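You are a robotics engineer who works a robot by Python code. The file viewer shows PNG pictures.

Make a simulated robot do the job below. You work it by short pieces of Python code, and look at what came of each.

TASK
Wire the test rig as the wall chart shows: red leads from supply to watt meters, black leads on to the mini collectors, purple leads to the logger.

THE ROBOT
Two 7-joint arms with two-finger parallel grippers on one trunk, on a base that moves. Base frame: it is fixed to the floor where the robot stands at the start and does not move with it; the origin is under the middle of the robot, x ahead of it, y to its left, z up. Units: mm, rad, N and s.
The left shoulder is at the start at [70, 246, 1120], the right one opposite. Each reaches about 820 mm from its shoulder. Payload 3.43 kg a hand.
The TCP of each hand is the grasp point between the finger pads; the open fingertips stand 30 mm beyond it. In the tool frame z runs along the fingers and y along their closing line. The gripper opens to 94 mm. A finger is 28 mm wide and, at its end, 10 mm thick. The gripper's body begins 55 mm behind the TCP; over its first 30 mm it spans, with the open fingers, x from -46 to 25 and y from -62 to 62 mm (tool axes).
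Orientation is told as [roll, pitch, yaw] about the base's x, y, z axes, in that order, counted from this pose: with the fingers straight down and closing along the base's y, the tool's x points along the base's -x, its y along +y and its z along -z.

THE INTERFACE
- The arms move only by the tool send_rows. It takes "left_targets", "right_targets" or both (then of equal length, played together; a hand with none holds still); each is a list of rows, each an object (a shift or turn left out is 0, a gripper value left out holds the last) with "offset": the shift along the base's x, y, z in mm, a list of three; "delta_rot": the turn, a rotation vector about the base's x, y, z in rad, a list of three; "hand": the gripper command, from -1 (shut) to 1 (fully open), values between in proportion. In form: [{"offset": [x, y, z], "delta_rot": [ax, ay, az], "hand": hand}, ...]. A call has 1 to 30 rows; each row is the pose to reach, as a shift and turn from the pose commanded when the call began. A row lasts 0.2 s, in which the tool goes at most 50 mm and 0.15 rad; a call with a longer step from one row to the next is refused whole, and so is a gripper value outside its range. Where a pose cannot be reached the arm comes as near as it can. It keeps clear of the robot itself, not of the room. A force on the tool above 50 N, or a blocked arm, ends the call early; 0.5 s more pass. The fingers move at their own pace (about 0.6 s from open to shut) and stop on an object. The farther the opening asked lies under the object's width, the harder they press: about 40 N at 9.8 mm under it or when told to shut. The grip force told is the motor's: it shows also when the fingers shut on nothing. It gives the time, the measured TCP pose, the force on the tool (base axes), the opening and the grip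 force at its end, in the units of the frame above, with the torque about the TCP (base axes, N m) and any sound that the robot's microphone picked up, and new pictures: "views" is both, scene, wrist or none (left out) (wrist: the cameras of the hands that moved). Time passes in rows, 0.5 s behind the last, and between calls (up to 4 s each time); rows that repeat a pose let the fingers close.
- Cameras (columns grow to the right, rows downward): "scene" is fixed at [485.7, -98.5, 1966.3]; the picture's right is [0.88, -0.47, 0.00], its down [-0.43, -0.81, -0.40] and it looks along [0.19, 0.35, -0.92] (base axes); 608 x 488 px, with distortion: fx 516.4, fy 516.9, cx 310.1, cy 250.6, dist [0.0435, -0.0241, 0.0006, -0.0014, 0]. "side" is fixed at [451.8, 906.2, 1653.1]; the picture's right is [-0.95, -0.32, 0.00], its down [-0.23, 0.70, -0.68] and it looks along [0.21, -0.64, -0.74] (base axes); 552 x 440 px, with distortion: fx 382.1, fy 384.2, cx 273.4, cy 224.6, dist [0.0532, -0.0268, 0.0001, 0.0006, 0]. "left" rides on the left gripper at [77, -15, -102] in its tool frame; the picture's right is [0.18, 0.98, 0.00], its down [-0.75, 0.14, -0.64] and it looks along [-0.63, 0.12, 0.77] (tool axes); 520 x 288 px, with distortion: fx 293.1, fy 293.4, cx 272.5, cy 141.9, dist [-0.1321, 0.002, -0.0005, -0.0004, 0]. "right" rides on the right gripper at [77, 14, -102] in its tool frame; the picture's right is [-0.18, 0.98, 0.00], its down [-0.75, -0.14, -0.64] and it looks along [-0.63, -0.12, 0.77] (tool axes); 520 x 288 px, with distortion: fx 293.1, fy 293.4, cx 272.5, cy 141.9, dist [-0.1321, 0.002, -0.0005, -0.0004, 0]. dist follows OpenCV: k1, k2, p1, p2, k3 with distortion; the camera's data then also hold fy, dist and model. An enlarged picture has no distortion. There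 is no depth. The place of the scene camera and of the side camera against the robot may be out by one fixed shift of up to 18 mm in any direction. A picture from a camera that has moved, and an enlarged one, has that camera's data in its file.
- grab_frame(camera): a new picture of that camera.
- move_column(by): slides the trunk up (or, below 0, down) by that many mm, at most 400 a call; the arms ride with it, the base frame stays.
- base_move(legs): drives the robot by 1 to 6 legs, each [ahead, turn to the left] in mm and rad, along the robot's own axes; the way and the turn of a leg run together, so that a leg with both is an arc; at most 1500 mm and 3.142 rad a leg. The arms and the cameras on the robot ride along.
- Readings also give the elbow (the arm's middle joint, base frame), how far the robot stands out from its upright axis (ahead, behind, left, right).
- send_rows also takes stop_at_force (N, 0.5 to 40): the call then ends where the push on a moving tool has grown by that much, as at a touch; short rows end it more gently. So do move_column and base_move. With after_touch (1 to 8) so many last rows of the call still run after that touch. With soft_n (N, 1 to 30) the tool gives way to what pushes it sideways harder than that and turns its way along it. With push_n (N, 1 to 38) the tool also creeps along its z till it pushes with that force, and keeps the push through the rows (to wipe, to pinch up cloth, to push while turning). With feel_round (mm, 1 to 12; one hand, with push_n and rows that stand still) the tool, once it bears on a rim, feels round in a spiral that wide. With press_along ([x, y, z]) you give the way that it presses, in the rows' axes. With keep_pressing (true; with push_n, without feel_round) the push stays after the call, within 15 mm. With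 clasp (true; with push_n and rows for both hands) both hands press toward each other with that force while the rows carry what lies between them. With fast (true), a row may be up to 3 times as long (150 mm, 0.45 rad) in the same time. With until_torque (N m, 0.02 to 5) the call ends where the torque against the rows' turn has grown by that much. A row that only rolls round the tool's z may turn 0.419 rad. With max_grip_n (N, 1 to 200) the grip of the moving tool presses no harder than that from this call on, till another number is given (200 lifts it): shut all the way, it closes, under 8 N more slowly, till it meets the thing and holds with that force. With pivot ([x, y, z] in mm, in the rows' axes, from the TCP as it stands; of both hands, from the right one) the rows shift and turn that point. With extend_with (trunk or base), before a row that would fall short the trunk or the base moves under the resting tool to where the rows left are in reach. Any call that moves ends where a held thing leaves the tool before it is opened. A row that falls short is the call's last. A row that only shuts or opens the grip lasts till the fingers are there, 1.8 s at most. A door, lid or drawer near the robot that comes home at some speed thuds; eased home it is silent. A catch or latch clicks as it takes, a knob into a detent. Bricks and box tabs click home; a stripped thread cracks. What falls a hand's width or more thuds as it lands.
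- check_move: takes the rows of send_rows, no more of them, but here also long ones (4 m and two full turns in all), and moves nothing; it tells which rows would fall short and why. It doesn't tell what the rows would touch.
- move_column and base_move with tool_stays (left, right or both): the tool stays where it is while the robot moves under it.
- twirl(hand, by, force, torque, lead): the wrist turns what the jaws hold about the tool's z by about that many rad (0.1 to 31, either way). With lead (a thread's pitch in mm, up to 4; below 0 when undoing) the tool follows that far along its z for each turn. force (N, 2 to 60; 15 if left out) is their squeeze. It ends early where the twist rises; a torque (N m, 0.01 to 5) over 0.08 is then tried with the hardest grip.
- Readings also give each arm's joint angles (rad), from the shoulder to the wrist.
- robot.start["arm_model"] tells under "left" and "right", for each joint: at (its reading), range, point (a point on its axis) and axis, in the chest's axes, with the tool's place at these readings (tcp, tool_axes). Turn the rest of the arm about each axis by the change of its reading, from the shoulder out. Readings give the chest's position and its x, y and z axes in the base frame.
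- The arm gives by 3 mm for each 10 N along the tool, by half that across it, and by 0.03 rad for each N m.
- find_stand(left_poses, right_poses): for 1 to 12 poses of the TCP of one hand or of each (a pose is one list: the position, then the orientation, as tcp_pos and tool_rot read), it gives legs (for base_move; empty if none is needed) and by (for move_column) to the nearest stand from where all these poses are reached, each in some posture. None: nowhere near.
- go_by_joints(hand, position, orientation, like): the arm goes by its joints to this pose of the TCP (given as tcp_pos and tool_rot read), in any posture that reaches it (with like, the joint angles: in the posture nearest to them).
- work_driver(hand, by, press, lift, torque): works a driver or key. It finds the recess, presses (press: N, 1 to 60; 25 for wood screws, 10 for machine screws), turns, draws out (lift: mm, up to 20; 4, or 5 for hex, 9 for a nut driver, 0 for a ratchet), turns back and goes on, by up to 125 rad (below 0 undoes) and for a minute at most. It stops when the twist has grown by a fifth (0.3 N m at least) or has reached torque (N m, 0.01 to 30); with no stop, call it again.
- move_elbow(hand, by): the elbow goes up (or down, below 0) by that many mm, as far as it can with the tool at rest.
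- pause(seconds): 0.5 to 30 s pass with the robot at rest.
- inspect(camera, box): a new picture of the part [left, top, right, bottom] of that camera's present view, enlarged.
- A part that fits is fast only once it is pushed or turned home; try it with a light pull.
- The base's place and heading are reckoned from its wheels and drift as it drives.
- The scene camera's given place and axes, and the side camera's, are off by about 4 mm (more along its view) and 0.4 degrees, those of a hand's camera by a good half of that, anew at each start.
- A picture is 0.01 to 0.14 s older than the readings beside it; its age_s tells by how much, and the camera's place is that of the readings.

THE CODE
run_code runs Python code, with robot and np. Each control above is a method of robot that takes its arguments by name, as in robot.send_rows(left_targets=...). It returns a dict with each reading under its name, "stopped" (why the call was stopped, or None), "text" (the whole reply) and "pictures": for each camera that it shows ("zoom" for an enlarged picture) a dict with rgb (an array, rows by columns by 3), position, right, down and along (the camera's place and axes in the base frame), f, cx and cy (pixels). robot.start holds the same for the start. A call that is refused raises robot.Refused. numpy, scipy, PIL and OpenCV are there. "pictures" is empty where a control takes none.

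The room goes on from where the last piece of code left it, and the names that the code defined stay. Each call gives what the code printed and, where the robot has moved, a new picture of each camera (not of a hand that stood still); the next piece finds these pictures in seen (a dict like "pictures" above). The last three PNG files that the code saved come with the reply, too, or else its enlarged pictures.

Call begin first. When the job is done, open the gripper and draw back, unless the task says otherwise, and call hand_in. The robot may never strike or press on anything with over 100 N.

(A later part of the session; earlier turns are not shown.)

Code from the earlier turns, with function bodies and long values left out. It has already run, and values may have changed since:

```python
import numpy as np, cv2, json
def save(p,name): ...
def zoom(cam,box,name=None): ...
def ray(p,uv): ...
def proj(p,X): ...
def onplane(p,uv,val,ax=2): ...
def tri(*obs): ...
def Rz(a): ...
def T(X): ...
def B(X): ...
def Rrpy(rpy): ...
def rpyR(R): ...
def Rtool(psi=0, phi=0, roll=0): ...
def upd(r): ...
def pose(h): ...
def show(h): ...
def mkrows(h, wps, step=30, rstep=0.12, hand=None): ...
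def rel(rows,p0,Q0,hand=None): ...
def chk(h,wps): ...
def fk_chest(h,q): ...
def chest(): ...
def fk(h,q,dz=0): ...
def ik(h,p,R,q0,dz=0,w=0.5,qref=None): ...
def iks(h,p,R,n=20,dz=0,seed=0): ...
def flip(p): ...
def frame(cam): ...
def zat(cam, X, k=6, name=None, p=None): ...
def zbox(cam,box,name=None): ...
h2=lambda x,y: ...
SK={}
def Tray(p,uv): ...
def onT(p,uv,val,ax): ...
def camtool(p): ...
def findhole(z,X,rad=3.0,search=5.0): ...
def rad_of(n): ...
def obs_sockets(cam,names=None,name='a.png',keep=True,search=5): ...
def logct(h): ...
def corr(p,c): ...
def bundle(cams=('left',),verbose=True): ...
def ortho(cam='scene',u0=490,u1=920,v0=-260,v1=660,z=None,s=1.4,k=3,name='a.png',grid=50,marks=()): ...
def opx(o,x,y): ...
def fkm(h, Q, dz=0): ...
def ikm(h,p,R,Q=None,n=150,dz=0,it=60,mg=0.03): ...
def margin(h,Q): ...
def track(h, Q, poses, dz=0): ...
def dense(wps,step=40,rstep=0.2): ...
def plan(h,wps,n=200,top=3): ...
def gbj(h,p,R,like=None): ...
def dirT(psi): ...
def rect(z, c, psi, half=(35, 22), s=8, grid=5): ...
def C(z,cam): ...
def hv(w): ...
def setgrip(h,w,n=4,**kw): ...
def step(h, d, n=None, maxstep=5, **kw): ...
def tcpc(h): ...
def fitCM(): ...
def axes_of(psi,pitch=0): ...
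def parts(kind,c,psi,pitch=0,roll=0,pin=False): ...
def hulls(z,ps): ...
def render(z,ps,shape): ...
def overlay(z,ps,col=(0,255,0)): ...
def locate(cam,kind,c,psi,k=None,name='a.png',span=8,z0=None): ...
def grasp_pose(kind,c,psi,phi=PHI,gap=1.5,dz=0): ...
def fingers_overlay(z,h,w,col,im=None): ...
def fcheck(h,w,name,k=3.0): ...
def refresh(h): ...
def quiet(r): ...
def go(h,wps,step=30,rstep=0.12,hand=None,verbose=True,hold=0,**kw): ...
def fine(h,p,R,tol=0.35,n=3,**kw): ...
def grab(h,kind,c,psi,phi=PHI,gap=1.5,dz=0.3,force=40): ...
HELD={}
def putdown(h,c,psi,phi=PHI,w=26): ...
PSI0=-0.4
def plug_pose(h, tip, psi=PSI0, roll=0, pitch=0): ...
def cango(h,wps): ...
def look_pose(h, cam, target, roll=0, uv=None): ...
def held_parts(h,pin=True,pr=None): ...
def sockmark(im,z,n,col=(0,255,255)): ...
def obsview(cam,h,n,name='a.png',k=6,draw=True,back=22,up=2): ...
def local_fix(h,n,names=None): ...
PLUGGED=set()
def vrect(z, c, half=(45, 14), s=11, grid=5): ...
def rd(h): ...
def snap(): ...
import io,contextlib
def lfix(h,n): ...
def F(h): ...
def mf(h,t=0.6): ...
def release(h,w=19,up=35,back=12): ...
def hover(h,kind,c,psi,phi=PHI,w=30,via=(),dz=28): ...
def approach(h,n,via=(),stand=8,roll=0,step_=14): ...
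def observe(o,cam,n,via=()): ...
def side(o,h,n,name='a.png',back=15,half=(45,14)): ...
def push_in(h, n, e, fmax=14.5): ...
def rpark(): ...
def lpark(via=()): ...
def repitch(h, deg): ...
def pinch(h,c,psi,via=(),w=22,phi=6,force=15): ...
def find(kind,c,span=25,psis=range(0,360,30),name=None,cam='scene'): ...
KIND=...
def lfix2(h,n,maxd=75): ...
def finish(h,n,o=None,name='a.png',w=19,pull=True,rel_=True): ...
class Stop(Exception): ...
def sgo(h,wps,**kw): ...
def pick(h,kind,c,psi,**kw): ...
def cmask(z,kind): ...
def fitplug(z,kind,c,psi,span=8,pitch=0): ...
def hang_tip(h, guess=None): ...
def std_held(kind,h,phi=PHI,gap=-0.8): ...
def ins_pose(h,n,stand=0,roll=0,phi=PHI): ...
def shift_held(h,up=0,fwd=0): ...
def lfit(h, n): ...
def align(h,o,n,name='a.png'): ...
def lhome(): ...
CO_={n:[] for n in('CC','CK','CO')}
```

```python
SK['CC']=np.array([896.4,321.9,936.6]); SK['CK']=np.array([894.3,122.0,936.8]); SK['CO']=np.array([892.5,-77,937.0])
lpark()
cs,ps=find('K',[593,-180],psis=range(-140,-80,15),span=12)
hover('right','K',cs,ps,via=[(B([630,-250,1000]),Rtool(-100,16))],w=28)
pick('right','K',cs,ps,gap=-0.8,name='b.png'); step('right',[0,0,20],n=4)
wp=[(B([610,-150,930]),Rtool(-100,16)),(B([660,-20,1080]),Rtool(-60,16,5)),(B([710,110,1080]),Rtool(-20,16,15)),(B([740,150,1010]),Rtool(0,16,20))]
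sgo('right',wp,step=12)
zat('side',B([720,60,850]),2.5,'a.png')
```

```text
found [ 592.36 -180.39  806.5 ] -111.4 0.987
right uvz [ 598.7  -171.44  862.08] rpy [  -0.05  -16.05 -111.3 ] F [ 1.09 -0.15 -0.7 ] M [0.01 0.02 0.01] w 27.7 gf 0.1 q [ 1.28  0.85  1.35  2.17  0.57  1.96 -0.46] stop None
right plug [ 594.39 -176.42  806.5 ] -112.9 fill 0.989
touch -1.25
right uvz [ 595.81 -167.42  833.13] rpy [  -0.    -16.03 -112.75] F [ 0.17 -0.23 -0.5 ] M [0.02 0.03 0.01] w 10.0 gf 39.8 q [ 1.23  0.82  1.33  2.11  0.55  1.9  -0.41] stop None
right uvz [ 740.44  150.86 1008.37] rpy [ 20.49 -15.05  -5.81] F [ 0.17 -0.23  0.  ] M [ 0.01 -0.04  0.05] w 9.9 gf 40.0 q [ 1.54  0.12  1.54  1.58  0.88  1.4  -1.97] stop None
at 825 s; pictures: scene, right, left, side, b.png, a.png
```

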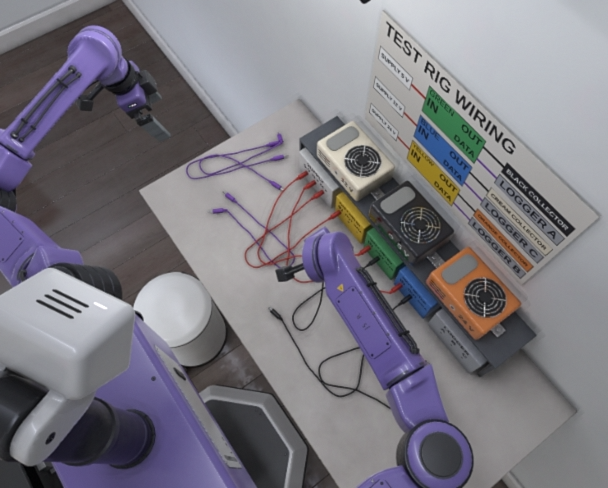

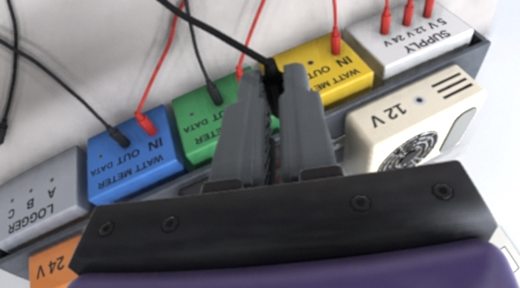

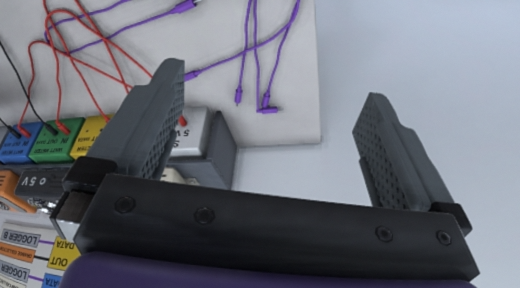

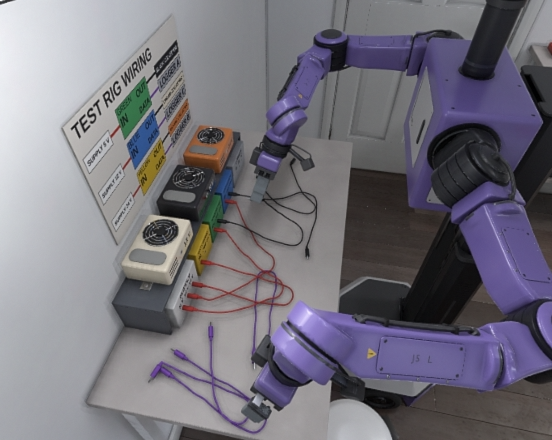

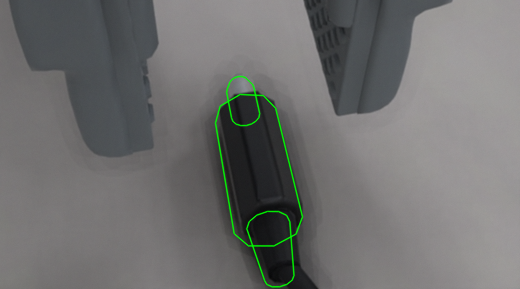

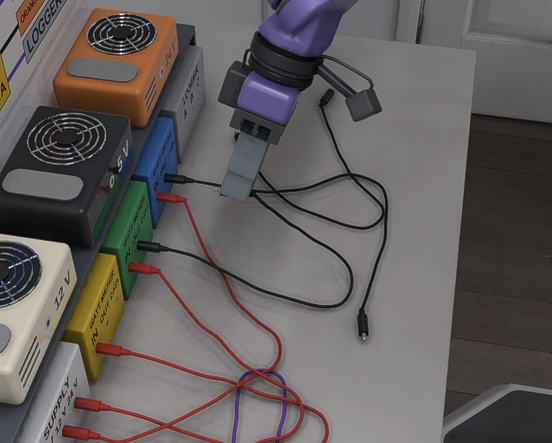

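```python
def peek_align(h,n,off,roll=0,stand=12,via=()):
    p,R=plug_pose(h,SK[n]+off,roll=roll)
    sgo(h,list(via)+[(p+B([-25,0,8]),R),(p,R)],step=10,verbose=False)
    o=obs_sockets(h,[n],name='c.png',keep=False,search=6)
    if n not in o: raise Stop('socket not seen')
    z,uv=o[n]; d=onT(C(z,h),uv,SK[n][0],0)-SK[n]; print('seen offset',d)
    p,R=plug_pose(h,SK[n]+d+[-stand,0,0],roll=roll)
    if not go(h,[(p+B([-8,0,0]),R),(p,R)],step=5,verbose=False,stop_at_force=5): raise Stop('touched')
    print('now',rd(h)-SK[n]-d)
peek_align('right','CK',np.array([-22,-42,-8.]),roll=18)
observe('left',[755,450,1000],'CK',via=[(B([700,450,1060]),Rtool(-60,35))])
side('left','right','CK')
```

```text
CK ok [5.19 6.8 ] 0.03 4.37
seen offset [ 0.    2.16 -0.36]
now [-11.87  -1.29   0.8 ]
left uvz [800.37 330.78 983.08] rpy [ -1.31 -46.04 -74.64] F [-0.35 -0.35 -0.3 ] M [-0.03 -0.01  0.  ] w 93.9 gf 0.2 q [ 1.86  1.22  0.96  1.54 -0.28 -1.15 -1.13] stop None
at 836 s; pictures: scene, right, left, side, c.png, a.png
```

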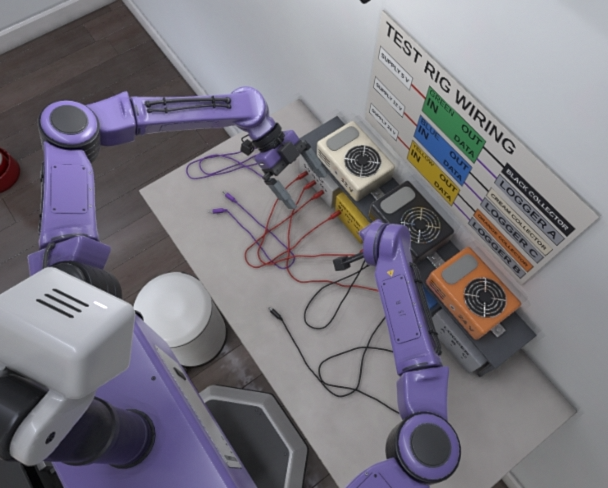

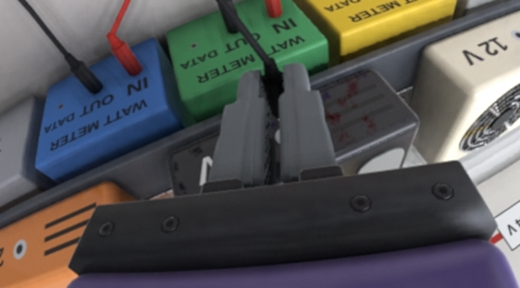

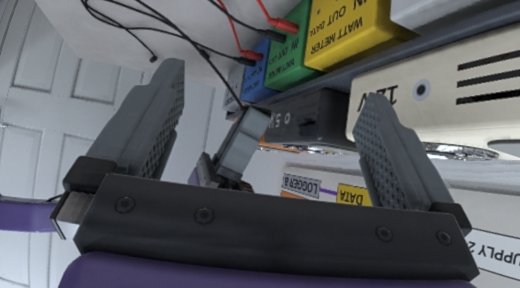

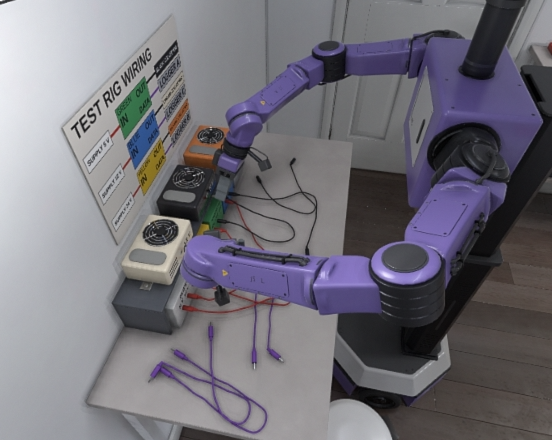

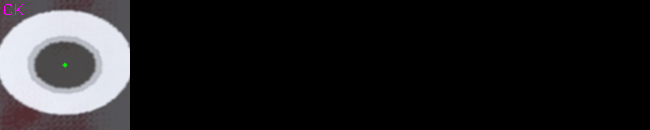

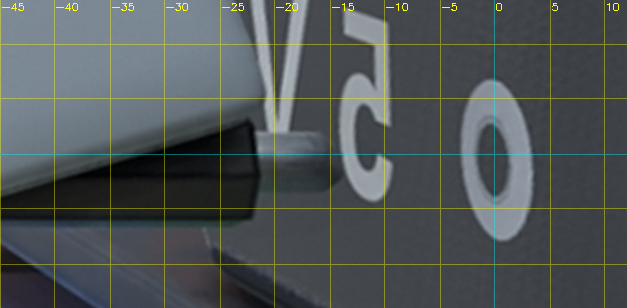

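```python
if push_in('right','CK',np.array([13.0,0.5,0.1])): 
    finish('right','CK','left')
    sgo('left',[(B([750,380,1050]),Rtool(-60,35)),(B([700,480,1060]),Rtool(-30,20))],verbose=False)
    sgo('right',[(B([790,90,1060]),Rtool(0,16,10)),(B([720,-150,1070]),Rtool(-40,16)),(B([680,-380,1060]),Rtool(-60,16))],verbose=False)
    O=ortho(v0=-300,v1=260,s=1.5,k=3,name='b.png'); zat('side',B([780,100,860]),3.5,'c.png')
```

```text
s -1.0 depth~-1.2 F [-0.42 -0.85  0.5 ] 
  s 1.0 depth~1.0 F [ 0.   0.  -0.5] 
  s 3.0 depth~2.5 F [-0.92 -3.   -0.3 ] 
  s 5.5 depth~3.8 F [-3.15 -1.58  0.4 ] 
  s 8.0 depth~4.8 F [-5.93 -2.   -0.3 ] 
  s 10.5 depth~6.1 F [-8.05 -2.01 -0.1 ] 
  s 13.0 depth~7.0 F [-11.15  -2.49  -1.  ] 
  s 15.5 depth~10.9 F [-8.43  0.36 -1.2 ] ['heard: snap']
  s 18.0 depth~10.4 F [-14.1   -0.47  -1.1 ] 
snap [12.01  1.42  0.48]
pull [ 3.6   4.85 -0.5 ]
press [-7.88  0.69  0.  ]
rest [-4.23  1.5   0.3 ]
[] 18.9 [-0.21  0.64 -0.5 ]
after [-0.67  0.29 -0.3 ]
at 865 s; pictures: scene, right, left, side, a.png, b.png, c.png
```

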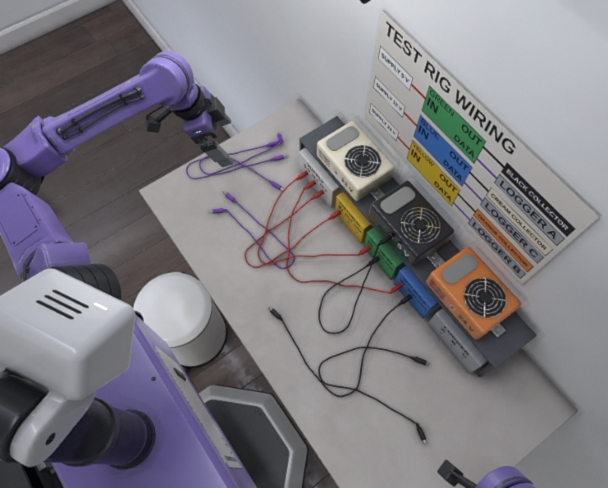

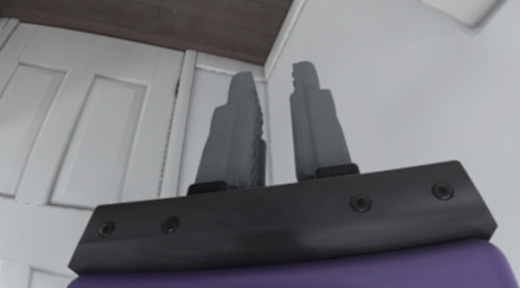

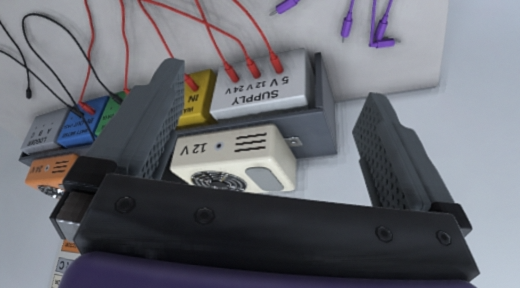

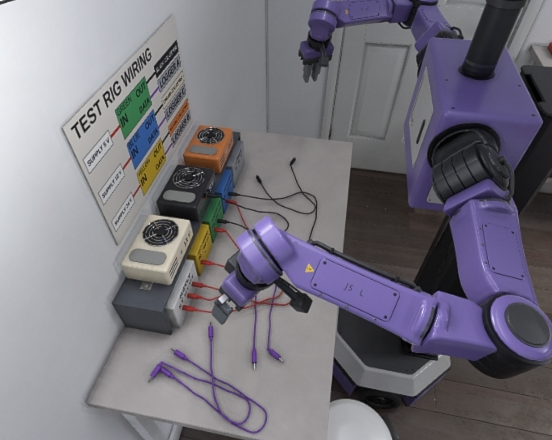

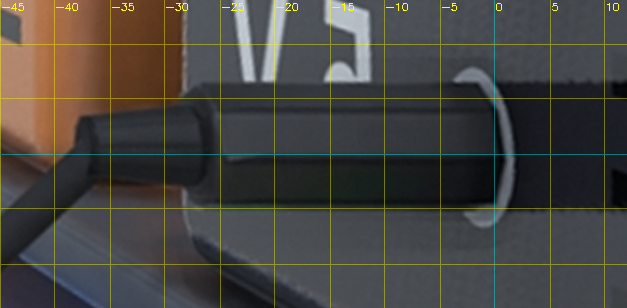

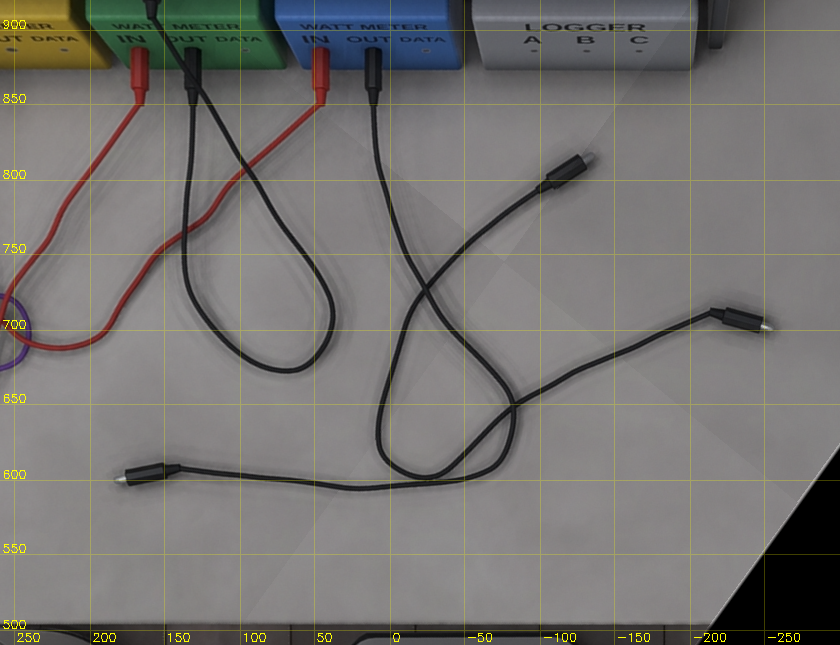

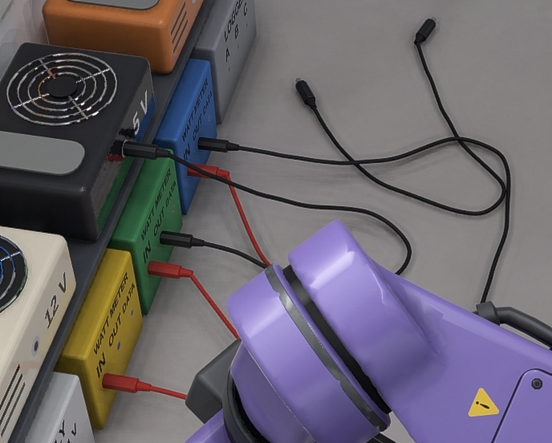

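```python
lhome()
if not pinch('left',[708,39],0,via=[(B([690,150,1020]),Rtool(0,10))],w=22,phi=6,force=12): raise Stop('pinch')
p,R=pose('left')
go('left',[(p+B([0,0,25]),R),(p+B([-5,50,25]),R),(p+B([-12,95,20]),R),(p+B([-12,95,4]),R)],step=6,stop_at_force=4)
zat('side',B([760,110,850]),3.5,'c.png')
setgrip('left',20,3); step('left',[0,0,50],n=5)
sgo('left',[(B([680,200,1000]),Rtool(0,10))],verbose=False); lpark()
O=ortho(v0=-300,v1=260,s=1.5,k=3,name='b.png'); zat('side',B([780,100,860]),3.5,'a.png')
```

```text
left uvz [ 731.88  399.22 1060.8 ] rpy [ -0.11 -15.87   0.34] F [ 0.68 -0.2  -0.5 ] M [-0.03  0.03  0.03] w 93.9 gf 0.0 q [ 2.17  1.5   1.08  2.05 -1.11 -1.7   1.06] stop None
touch 0.31
left uvz [711.35  38.03 831.95] rpy [-0.22 -6.11 -0.14] F [-1.2   0.07  0.  ] M [-0.   -0.03  0.04] w 3.3 gf 14.8 q [ 1.59  0.29  1.02  1.69 -1.41 -1.19  1.79] stop None
left uvz [699.97 134.03 836.64] rpy [-0.2  -6.11 -0.21] F [-0.35  0.35  0.2 ] M [-0.01 -0.02 -0.02] w 3.3 gf 14.8 q [ 1.66  0.6   0.94  1.91 -1.51 -1.14  1.71] stop None
at 892 s; pictures: scene, left, side, c.png, b.png, a.png
```

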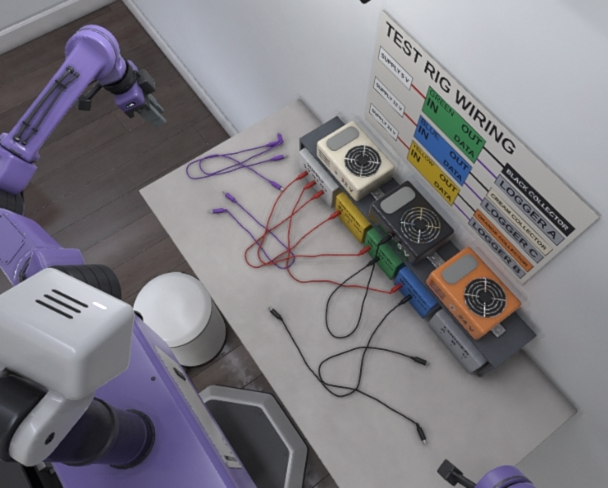

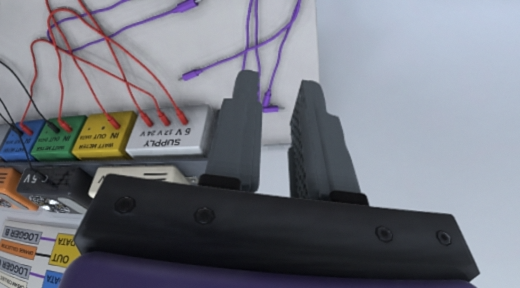

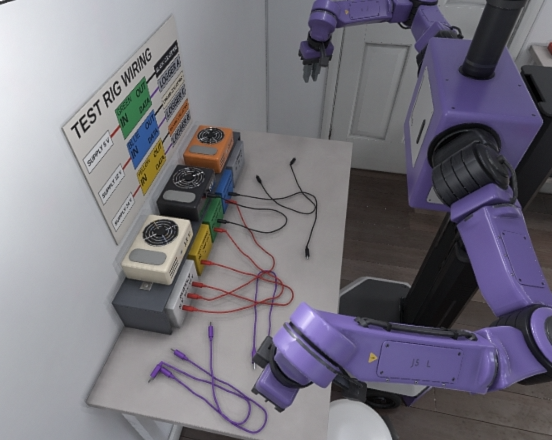

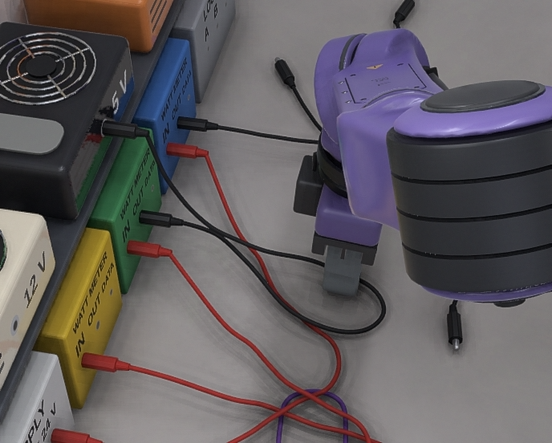

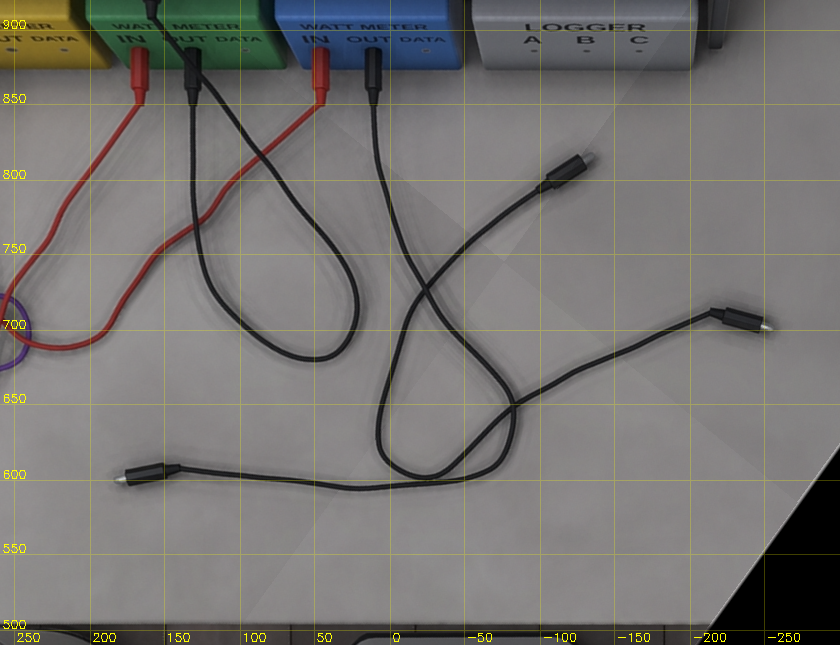

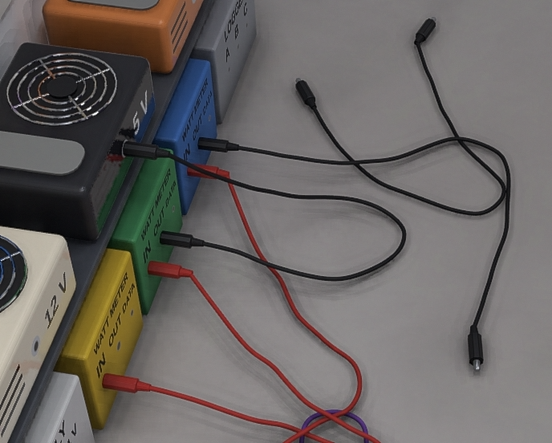

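```python
cs,ps=locate('scene','K',[805,-118],-54,name=None)
p,R=grasp_pose('K',cs,ps,gap=-1)
print(cango('left',[(B([730,400,1040]),Rtool(-30,16)),(B([770,50,1020]),Rtool(-50,16)),(p+[0,0,70],R),(p,R),(B([780,-120,950]),Rtool(-55,20)),(B([760,-150,1150]),Rtool(-60,35)),(B([740,-150,1390]),Rtool(-60,55))]))
```

```text
scene plug [ 804.48 -118.33  806.5 ] -56.3 fill 0.985
True
at 892 s; pictures: scene, side, 1755_zoom.png
```

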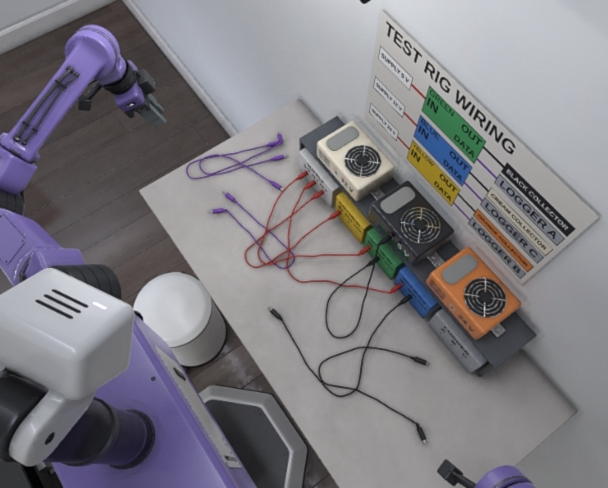

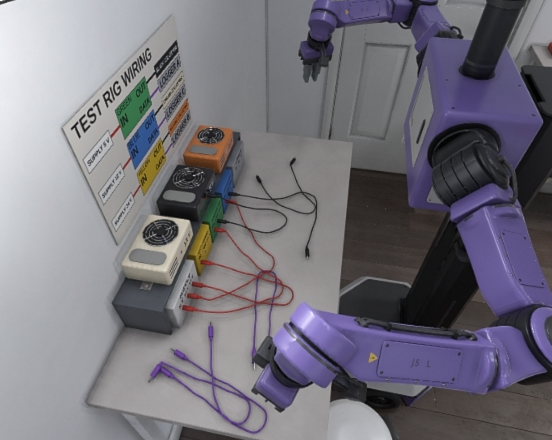

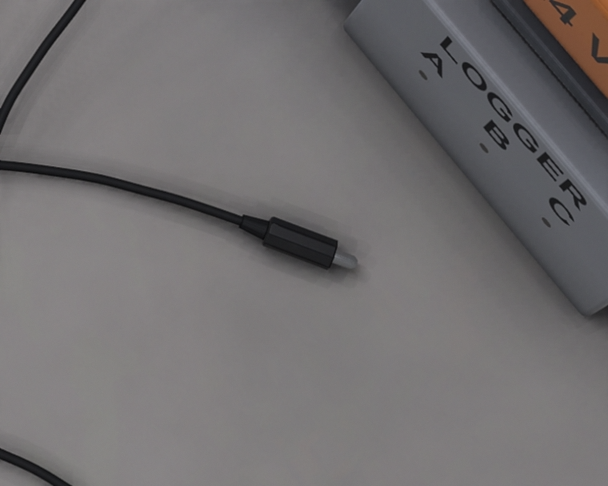

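```python
gbj('right',B([640,-520,1080]),Rtool(30,20),like=[1.9,1.8,1.3,2.0,-1.0,-1.6,0.5])
hover('left','K',cs,ps,via=[(B([730,400,1040]),Rtool(-30,16)),(B([770,50,1030]),Rtool(-50,16))],w=28)
pick('left','K',cs,ps,gap=-1,name='b.png'); step('left',[0,0,20],n=4)
sgo('left',[(B([780,-170,920]),Rtool(-65,25)),(B([760,-220,1000]),Rtool(-70,35)),(B([740,-220,1130]),Rtool(-70,45))],step=10)
zat('side',B([700,-80,850]),3,'a.png')
```

```text
right uvz [ 640.02 -519.48 1079.7 ] rpy [  0.29 -20.    29.97] F [-0.03 -0.2   0.  ] M [-0.01 -0.04 -0.04] w 18.9 gf 0.0 q [ 1.9   1.92  1.5   1.9  -0.83 -1.85  0.06] stop None
left uvz [ 798.25 -110.49  861.23] rpy [ -0.02 -16.04 -56.12] F [-0.48 -0.54  0.2 ] M [ 0.    0.01 -0.01] w 28.2 gf 0.1 q [ 1.5  -0.1   1.14  1.06 -1.19 -1.04  0.47] stop None
left plug [ 800.97 -115.61  806.5 ] -56.5 fill 0.987
touch -0.65
left uvz [ 796.75 -107.08  834.79] rpy [ -0.   -16.08 -56.65] F [-0.72 -0.81  0.  ] M [-0.02  0.02 -0.02] w 9.7 gf 40.1 q [ 1.45 -0.12  1.1   1.01 -1.21 -0.99  0.43] stop None
left uvz [ 740.62 -219.43 1130.4 ] rpy [ -0.06 -44.65 -69.9 ] F [0.52 0.13 0.1 ] M [-0.04 -0.01  0.  ] w 9.7 gf 40.1 q [ 1.84  0.01  1.45  1.44 -1.25 -0.85  0.5 ] stop None
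at 918 s; pictures: scene, right, left, side, b.png, a.png
```

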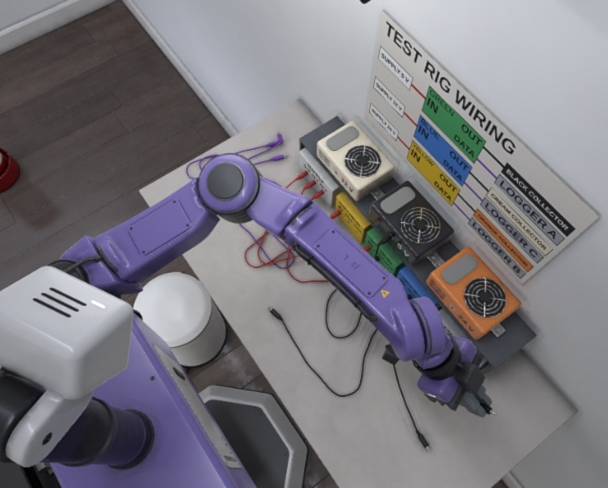

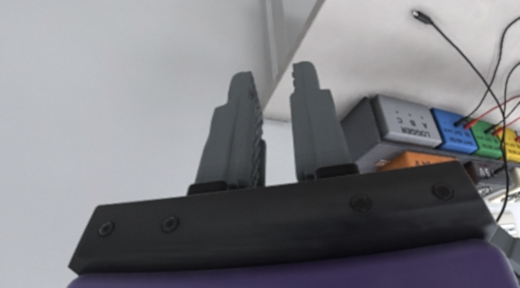

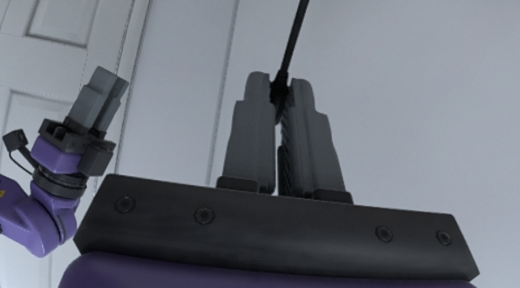

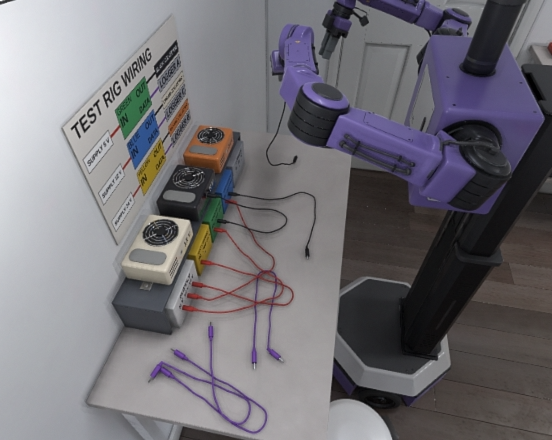

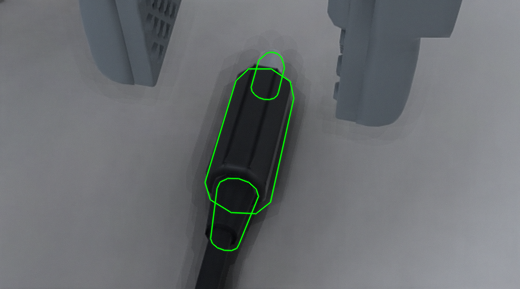

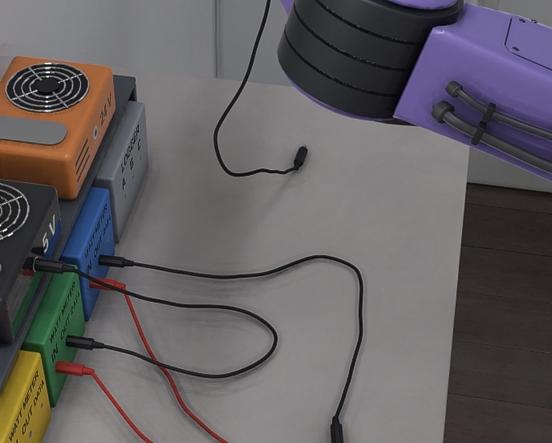

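```python
sgo('left',[(B([710,-50,1130]),Rtool(-65,35)),(B([690,130,1030]),Rtool(-40,20)),(B([700,290,930]),Rtool(-10,16)),(B([740,245,890]),Rtool(0,16))],step=12)
approach('left','YO',stand=14)
observe('right',[735,-80,960],'YO',via=[(B([700,-250,1060]),Rtool(60,35))])
e=align('left','right','YO'); zat('scene',B([720,0,810]),2.2,'b.png')
```

```text
left uvz [740.   244.86 890.35] rpy [  0.2  -16.31  -0.3 ] F [-0.57  0.28 -0.5 ] M [-0.   -0.02  0.  ] w 9.7 gf 40.2 q [ 1.84  0.96  0.86  2.04 -1.66 -1.11  1.51] stop None
left uvz [814.7  239.74 866.95] rpy [ -0.32 -15.87  -0.13] F [ 0.79  0.6  -0.2 ] M [-0.02  0.02  0.01] w 9.7 gf 39.9 q [ 1.74  0.76  0.9   1.69 -1.52 -0.99  1.3 ] stop None
right uvz [780.95  34.04 922.84] rpy [  2.31 -36.56  73.31] F [ 0.4  -0.76  0.3 ] M [-0.04  0.01  0.01] w 93.3 gf 0.0 q [ 1.61  0.49  1.17  1.64 -1.16 -0.67 -0.13] stop None
[('YD', [0.2, -0.6]), ('GI', [-0.6, -1.3])]
to go [14.82 -0.08 -0.7 ]
at 941 s; pictures: scene, right, left, side, a.png, b.png
```

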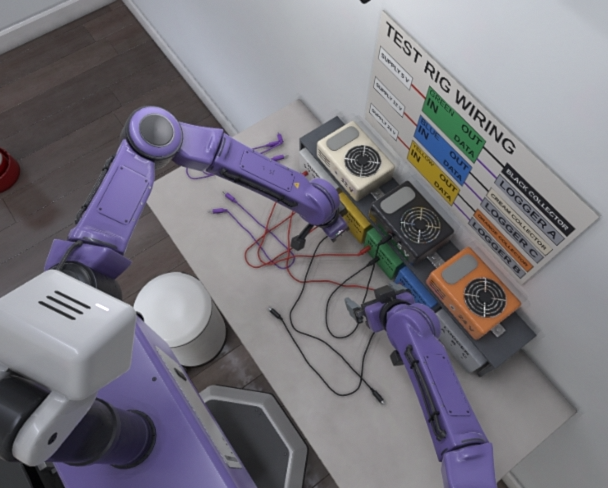

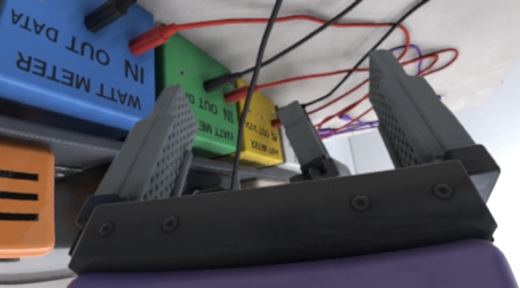

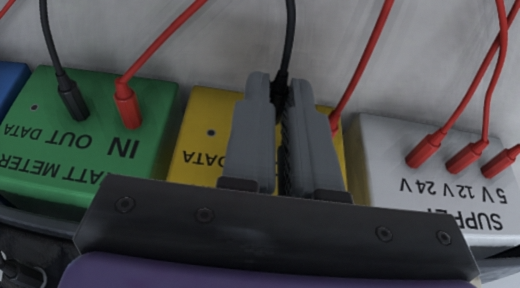

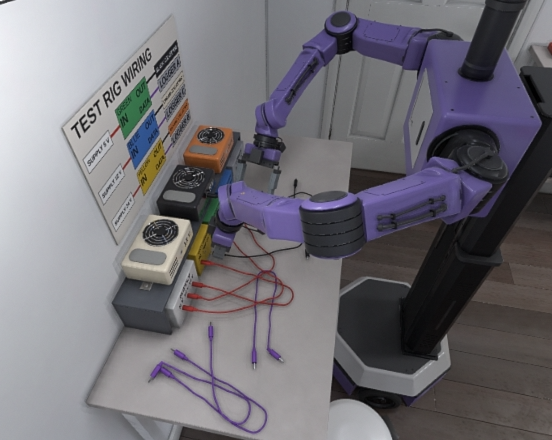

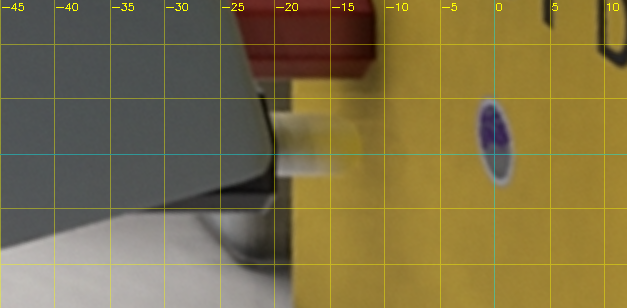

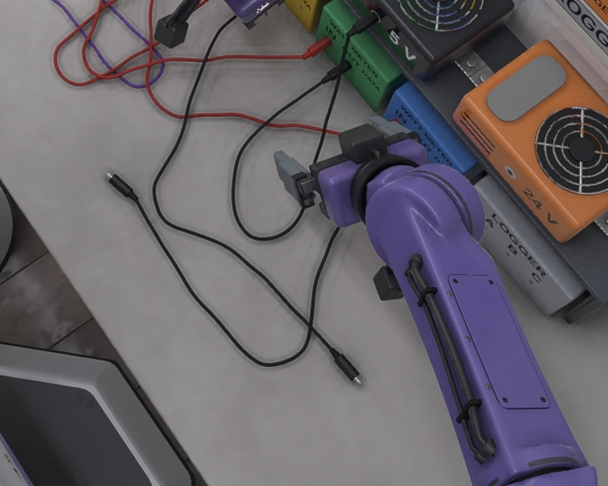

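```python
if push_in('left','YO',np.array([13.0,-0.1,0.0])): 
    finish('left','YO','right')
    sgo('right',[(B([760,-40,1010]),Rtool(70,35)),(B([680,-330,1050]),Rtool(40,25))],verbose=False)
    sgo('left',[(B([770,260,980]),Rtool(0,16))],verbose=False); lpark()
    O=ortho(v0=-230,v1=330,s=1.5,k=3,name='b.png')
```

```text
s -1.0 depth~-1.2 F [-0.35  0.35 -0.9 ] 
  s 1.0 depth~0.8 F [-0.4   0.06  0.2 ] 
  s 3.0 depth~1.6 F [-2.51  0.85 -2.4 ] 
  s 5.5 depth~2.9 F [-4.72 -1.26  0.3 ] 
  s 8.0 depth~3.8 F [-7.81 -0.23  0.9 ] 
  s 10.5 depth~4.9 F [-10.36   1.03   2.  ] 
  s 13.0 depth~8.3 F [-8.64  0.29  0.2 ] ['heard: snap']
  s 15.5 depth~8.4 F [-13.15   0.51   1.3 ] 
snap [ 9.21 -0.28 -0.51]
pull [ 3.51 -0.18 -2.7 ]
press [-10.11  -0.11  -0.2 ]
rest [-3.09  1.03 -0.3 ]
[] 18.8 [ 0.13  0.18 -0.5 ]
after [-0.53  0.58 -0.1 ]
at 969 s; pictures: scene, right, left, side, a.png, b.png
```

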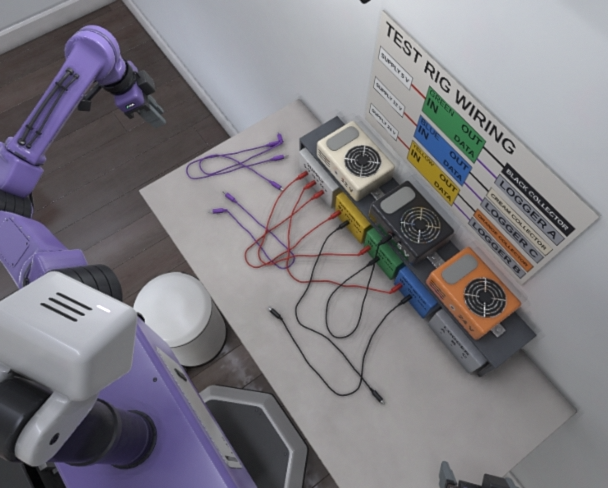

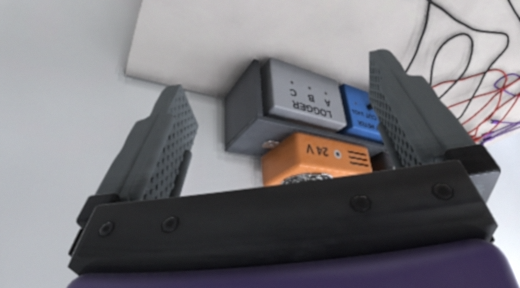

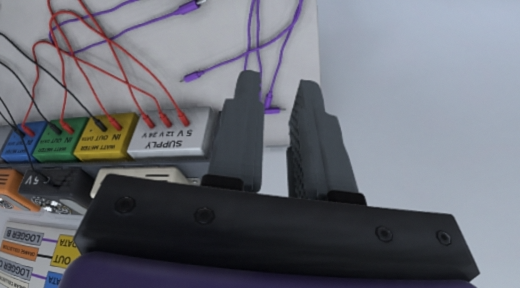

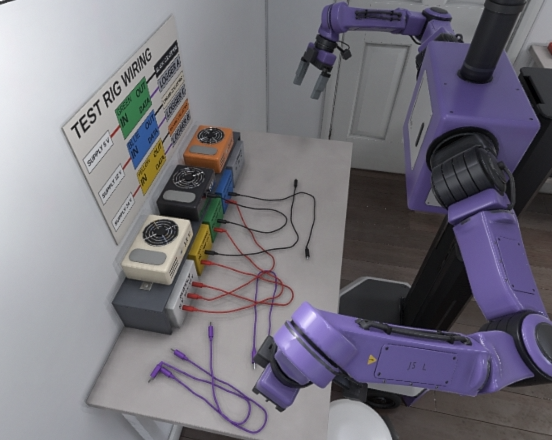

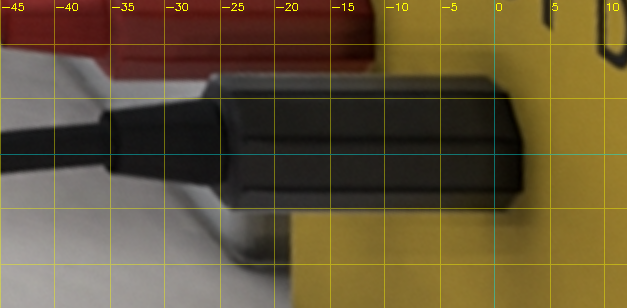

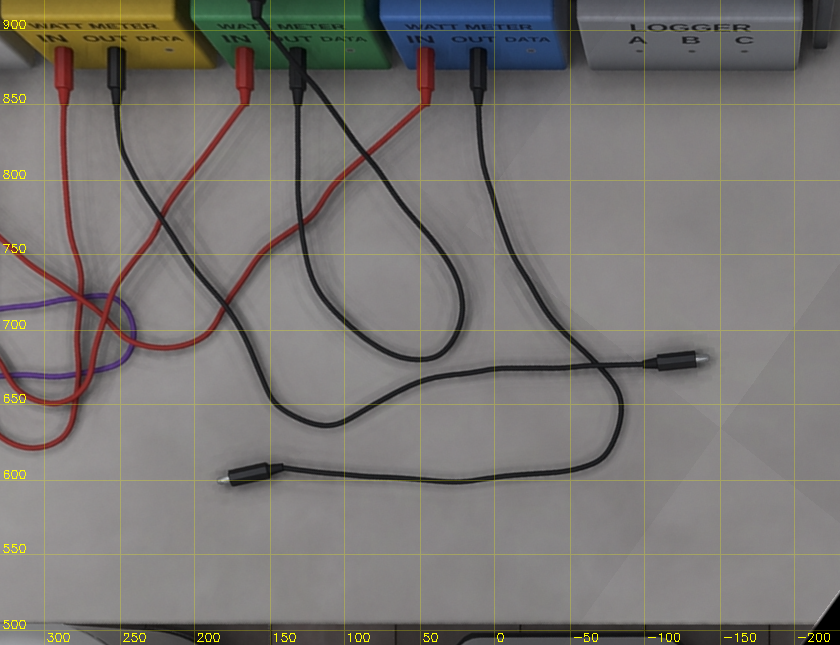

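```python
cs,ps=find('K',[680,-121],psis=range(-110,-60,15),span=10)
hover('left','K',cs,ps,via=[(B([720,400,1040]),Rtool(-40,16)),(B([700,80,1000]),Rtool(-80,16))],w=26)
pick('left','K',cs,ps,gap=-1,name='b.png'); step('left',[0,0,20],n=4)
sgo('left',[(B([700,-100,900]),Rtool(-75,16)),(B([750,-70,960]),Rtool(-20,16,-10)),(B([780,-50,975]),Rtool(0,16,-15))],step=10)
peek_align('left','CO',np.array([-22,42,-8.]),roll=-15)
observe('right',[755,-400,1000],'CO')
side('right','left','CO')
```

```text
found [ 678.99 -121.77  806.5 ] -84.2 0.991
left uvz [ 679.25 -110.86  861.73] rpy [  0.27 -15.78 -84.41] F [ 0.48 -0.87 -0.6 ] M [ 0.    0.01 -0.03] w 25.6 gf 0.1 q [ 1.68 -0.01  1.04  1.54 -1.2  -0.9   0.26] stop None
left plug [ 676.82 -116.63  806.5 ] -83.6 fill 0.978
touch -0.83
left uvz [ 674.81 -109.55  833.43] rpy [ -0.06 -16.22 -83.48] F [-0.79  0.11  0.1 ] M [ 0.02  0.01 -0.01] w 9.8 gf 40.7 q [ 1.64 -0.03  0.99  1.52 -1.25 -0.84  0.27] stop None
left uvz [779.31 -49.54 975.25] rpy [-15.68 -15.28   4.17] F [ 0.06 -0.31 -0.4 ] M [ 0.01 -0.01 -0.02] w 9.8 gf 40.0 q [ 2.13  0.04  0.84  1.61 -0.96 -0.73  1.54] stop None
CO ok [5.25 6.71] 0.034 2.61
seen offset [ 0.   -2.09 -0.19]
now [-12.91  -1.3   -0.12]
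right uvz [ 796.88 -281.56  983.56] rpy [  1.2  -45.77  75.01] F [0.32 0.16 0.6 ] M [ 0.01 -0.01  0.02] w 93.3 gf 0.2 q [ 1.89  1.2   0.97  1.6  -0.33 -1.11 -1.06] stop None
at 994 s; pictures: scene, right, left, side, b.png, c.png, a.png
```

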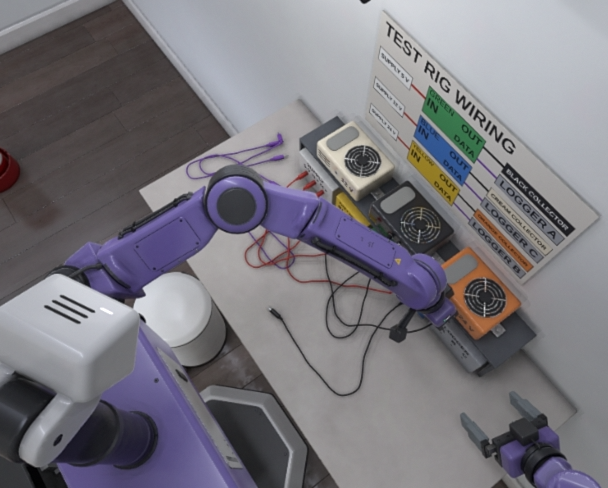

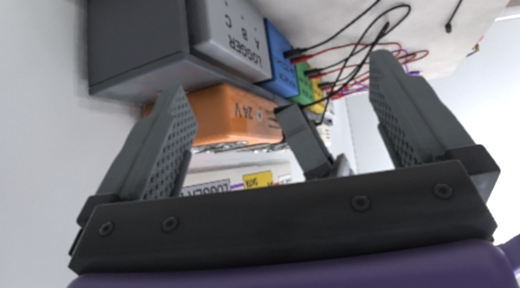

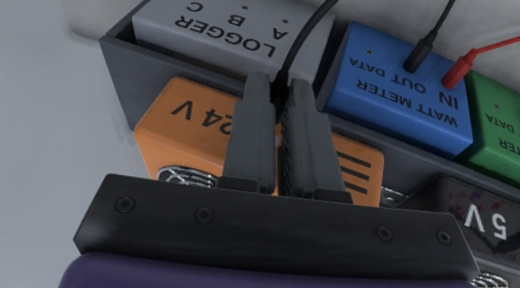

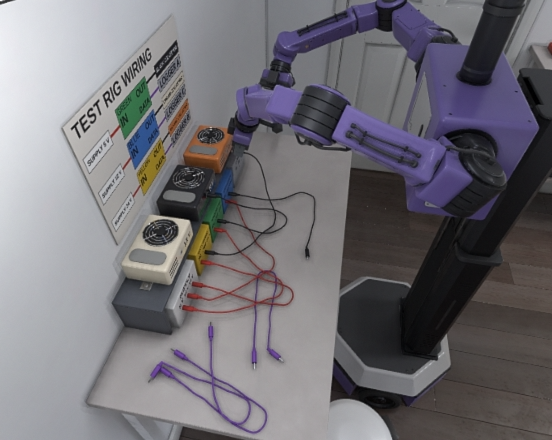

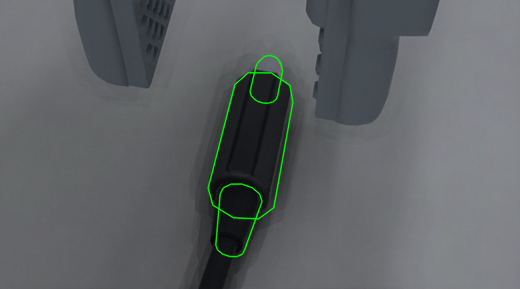

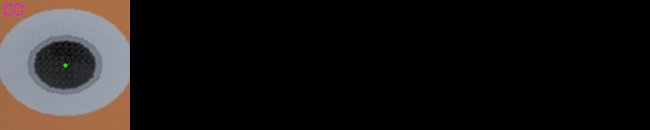

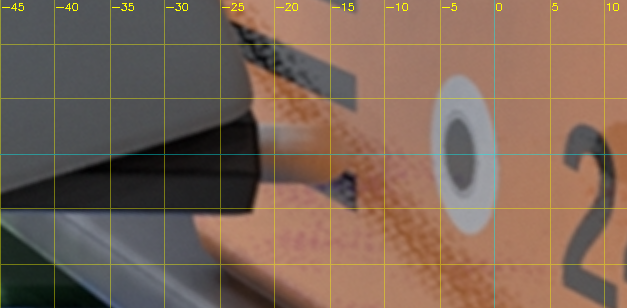

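```python
if push_in('left','CO',np.array([11.5,0.5,0.0])): 
    finish('left','CO','right')
    sgo('right',[(B([750,-350,1060]),Rtool(60,35)),(B([680,-400,1060]),Rtool(40,25))],verbose=False)
    sgo('left',[(B([780,-40,1060]),Rtool(0,16,-10)),(B([730,300,1060]),Rtool(0,16))],verbose=False); lpark()
    O=ortho(v0=-230,v1=330,s=1.5,k=3,name='b.png'); zat('side',B([780,0,860]),3,'c.png')
```

```text
s -1.0 depth~-0.8 F [ 0.28 -0.14 -0.1 ] 
  s 1.0 depth~0.0 F [-1.81  0.05 -0.6 ] 
  s 3.0 depth~0.5 F [-4.66  0.65 -2.7 ] 
  s 5.5 depth~2.3 F [-6.01  2.55 -1.1 ] 
  s 8.0 depth~3.6 F [-8.18  2.15  1.9 ] 
  s 10.5 depth~4.7 F [-10.72   1.29  -0.7 ] 
  s 13.0 depth~9.1 F [-7.13 -0.42  0.  ] ['heard: snap']
  s 15.5 depth~8.6 F [-12.84  -0.13  -0.1 ] 
snap [8.92 0.45 0.7 ]
pull [ 2.36 -2.65  0.  ]
press [-8.02 -0.3   1.1 ]
rest [-3.85 -2.29  0.  ]
[] 18.6 [ 0.76  0.4  -1.2 ]
after [-0.65 -0.31  1.  ]
at 1025 s; pictures: scene, right, left, side, a.png, b.png, c.png
```

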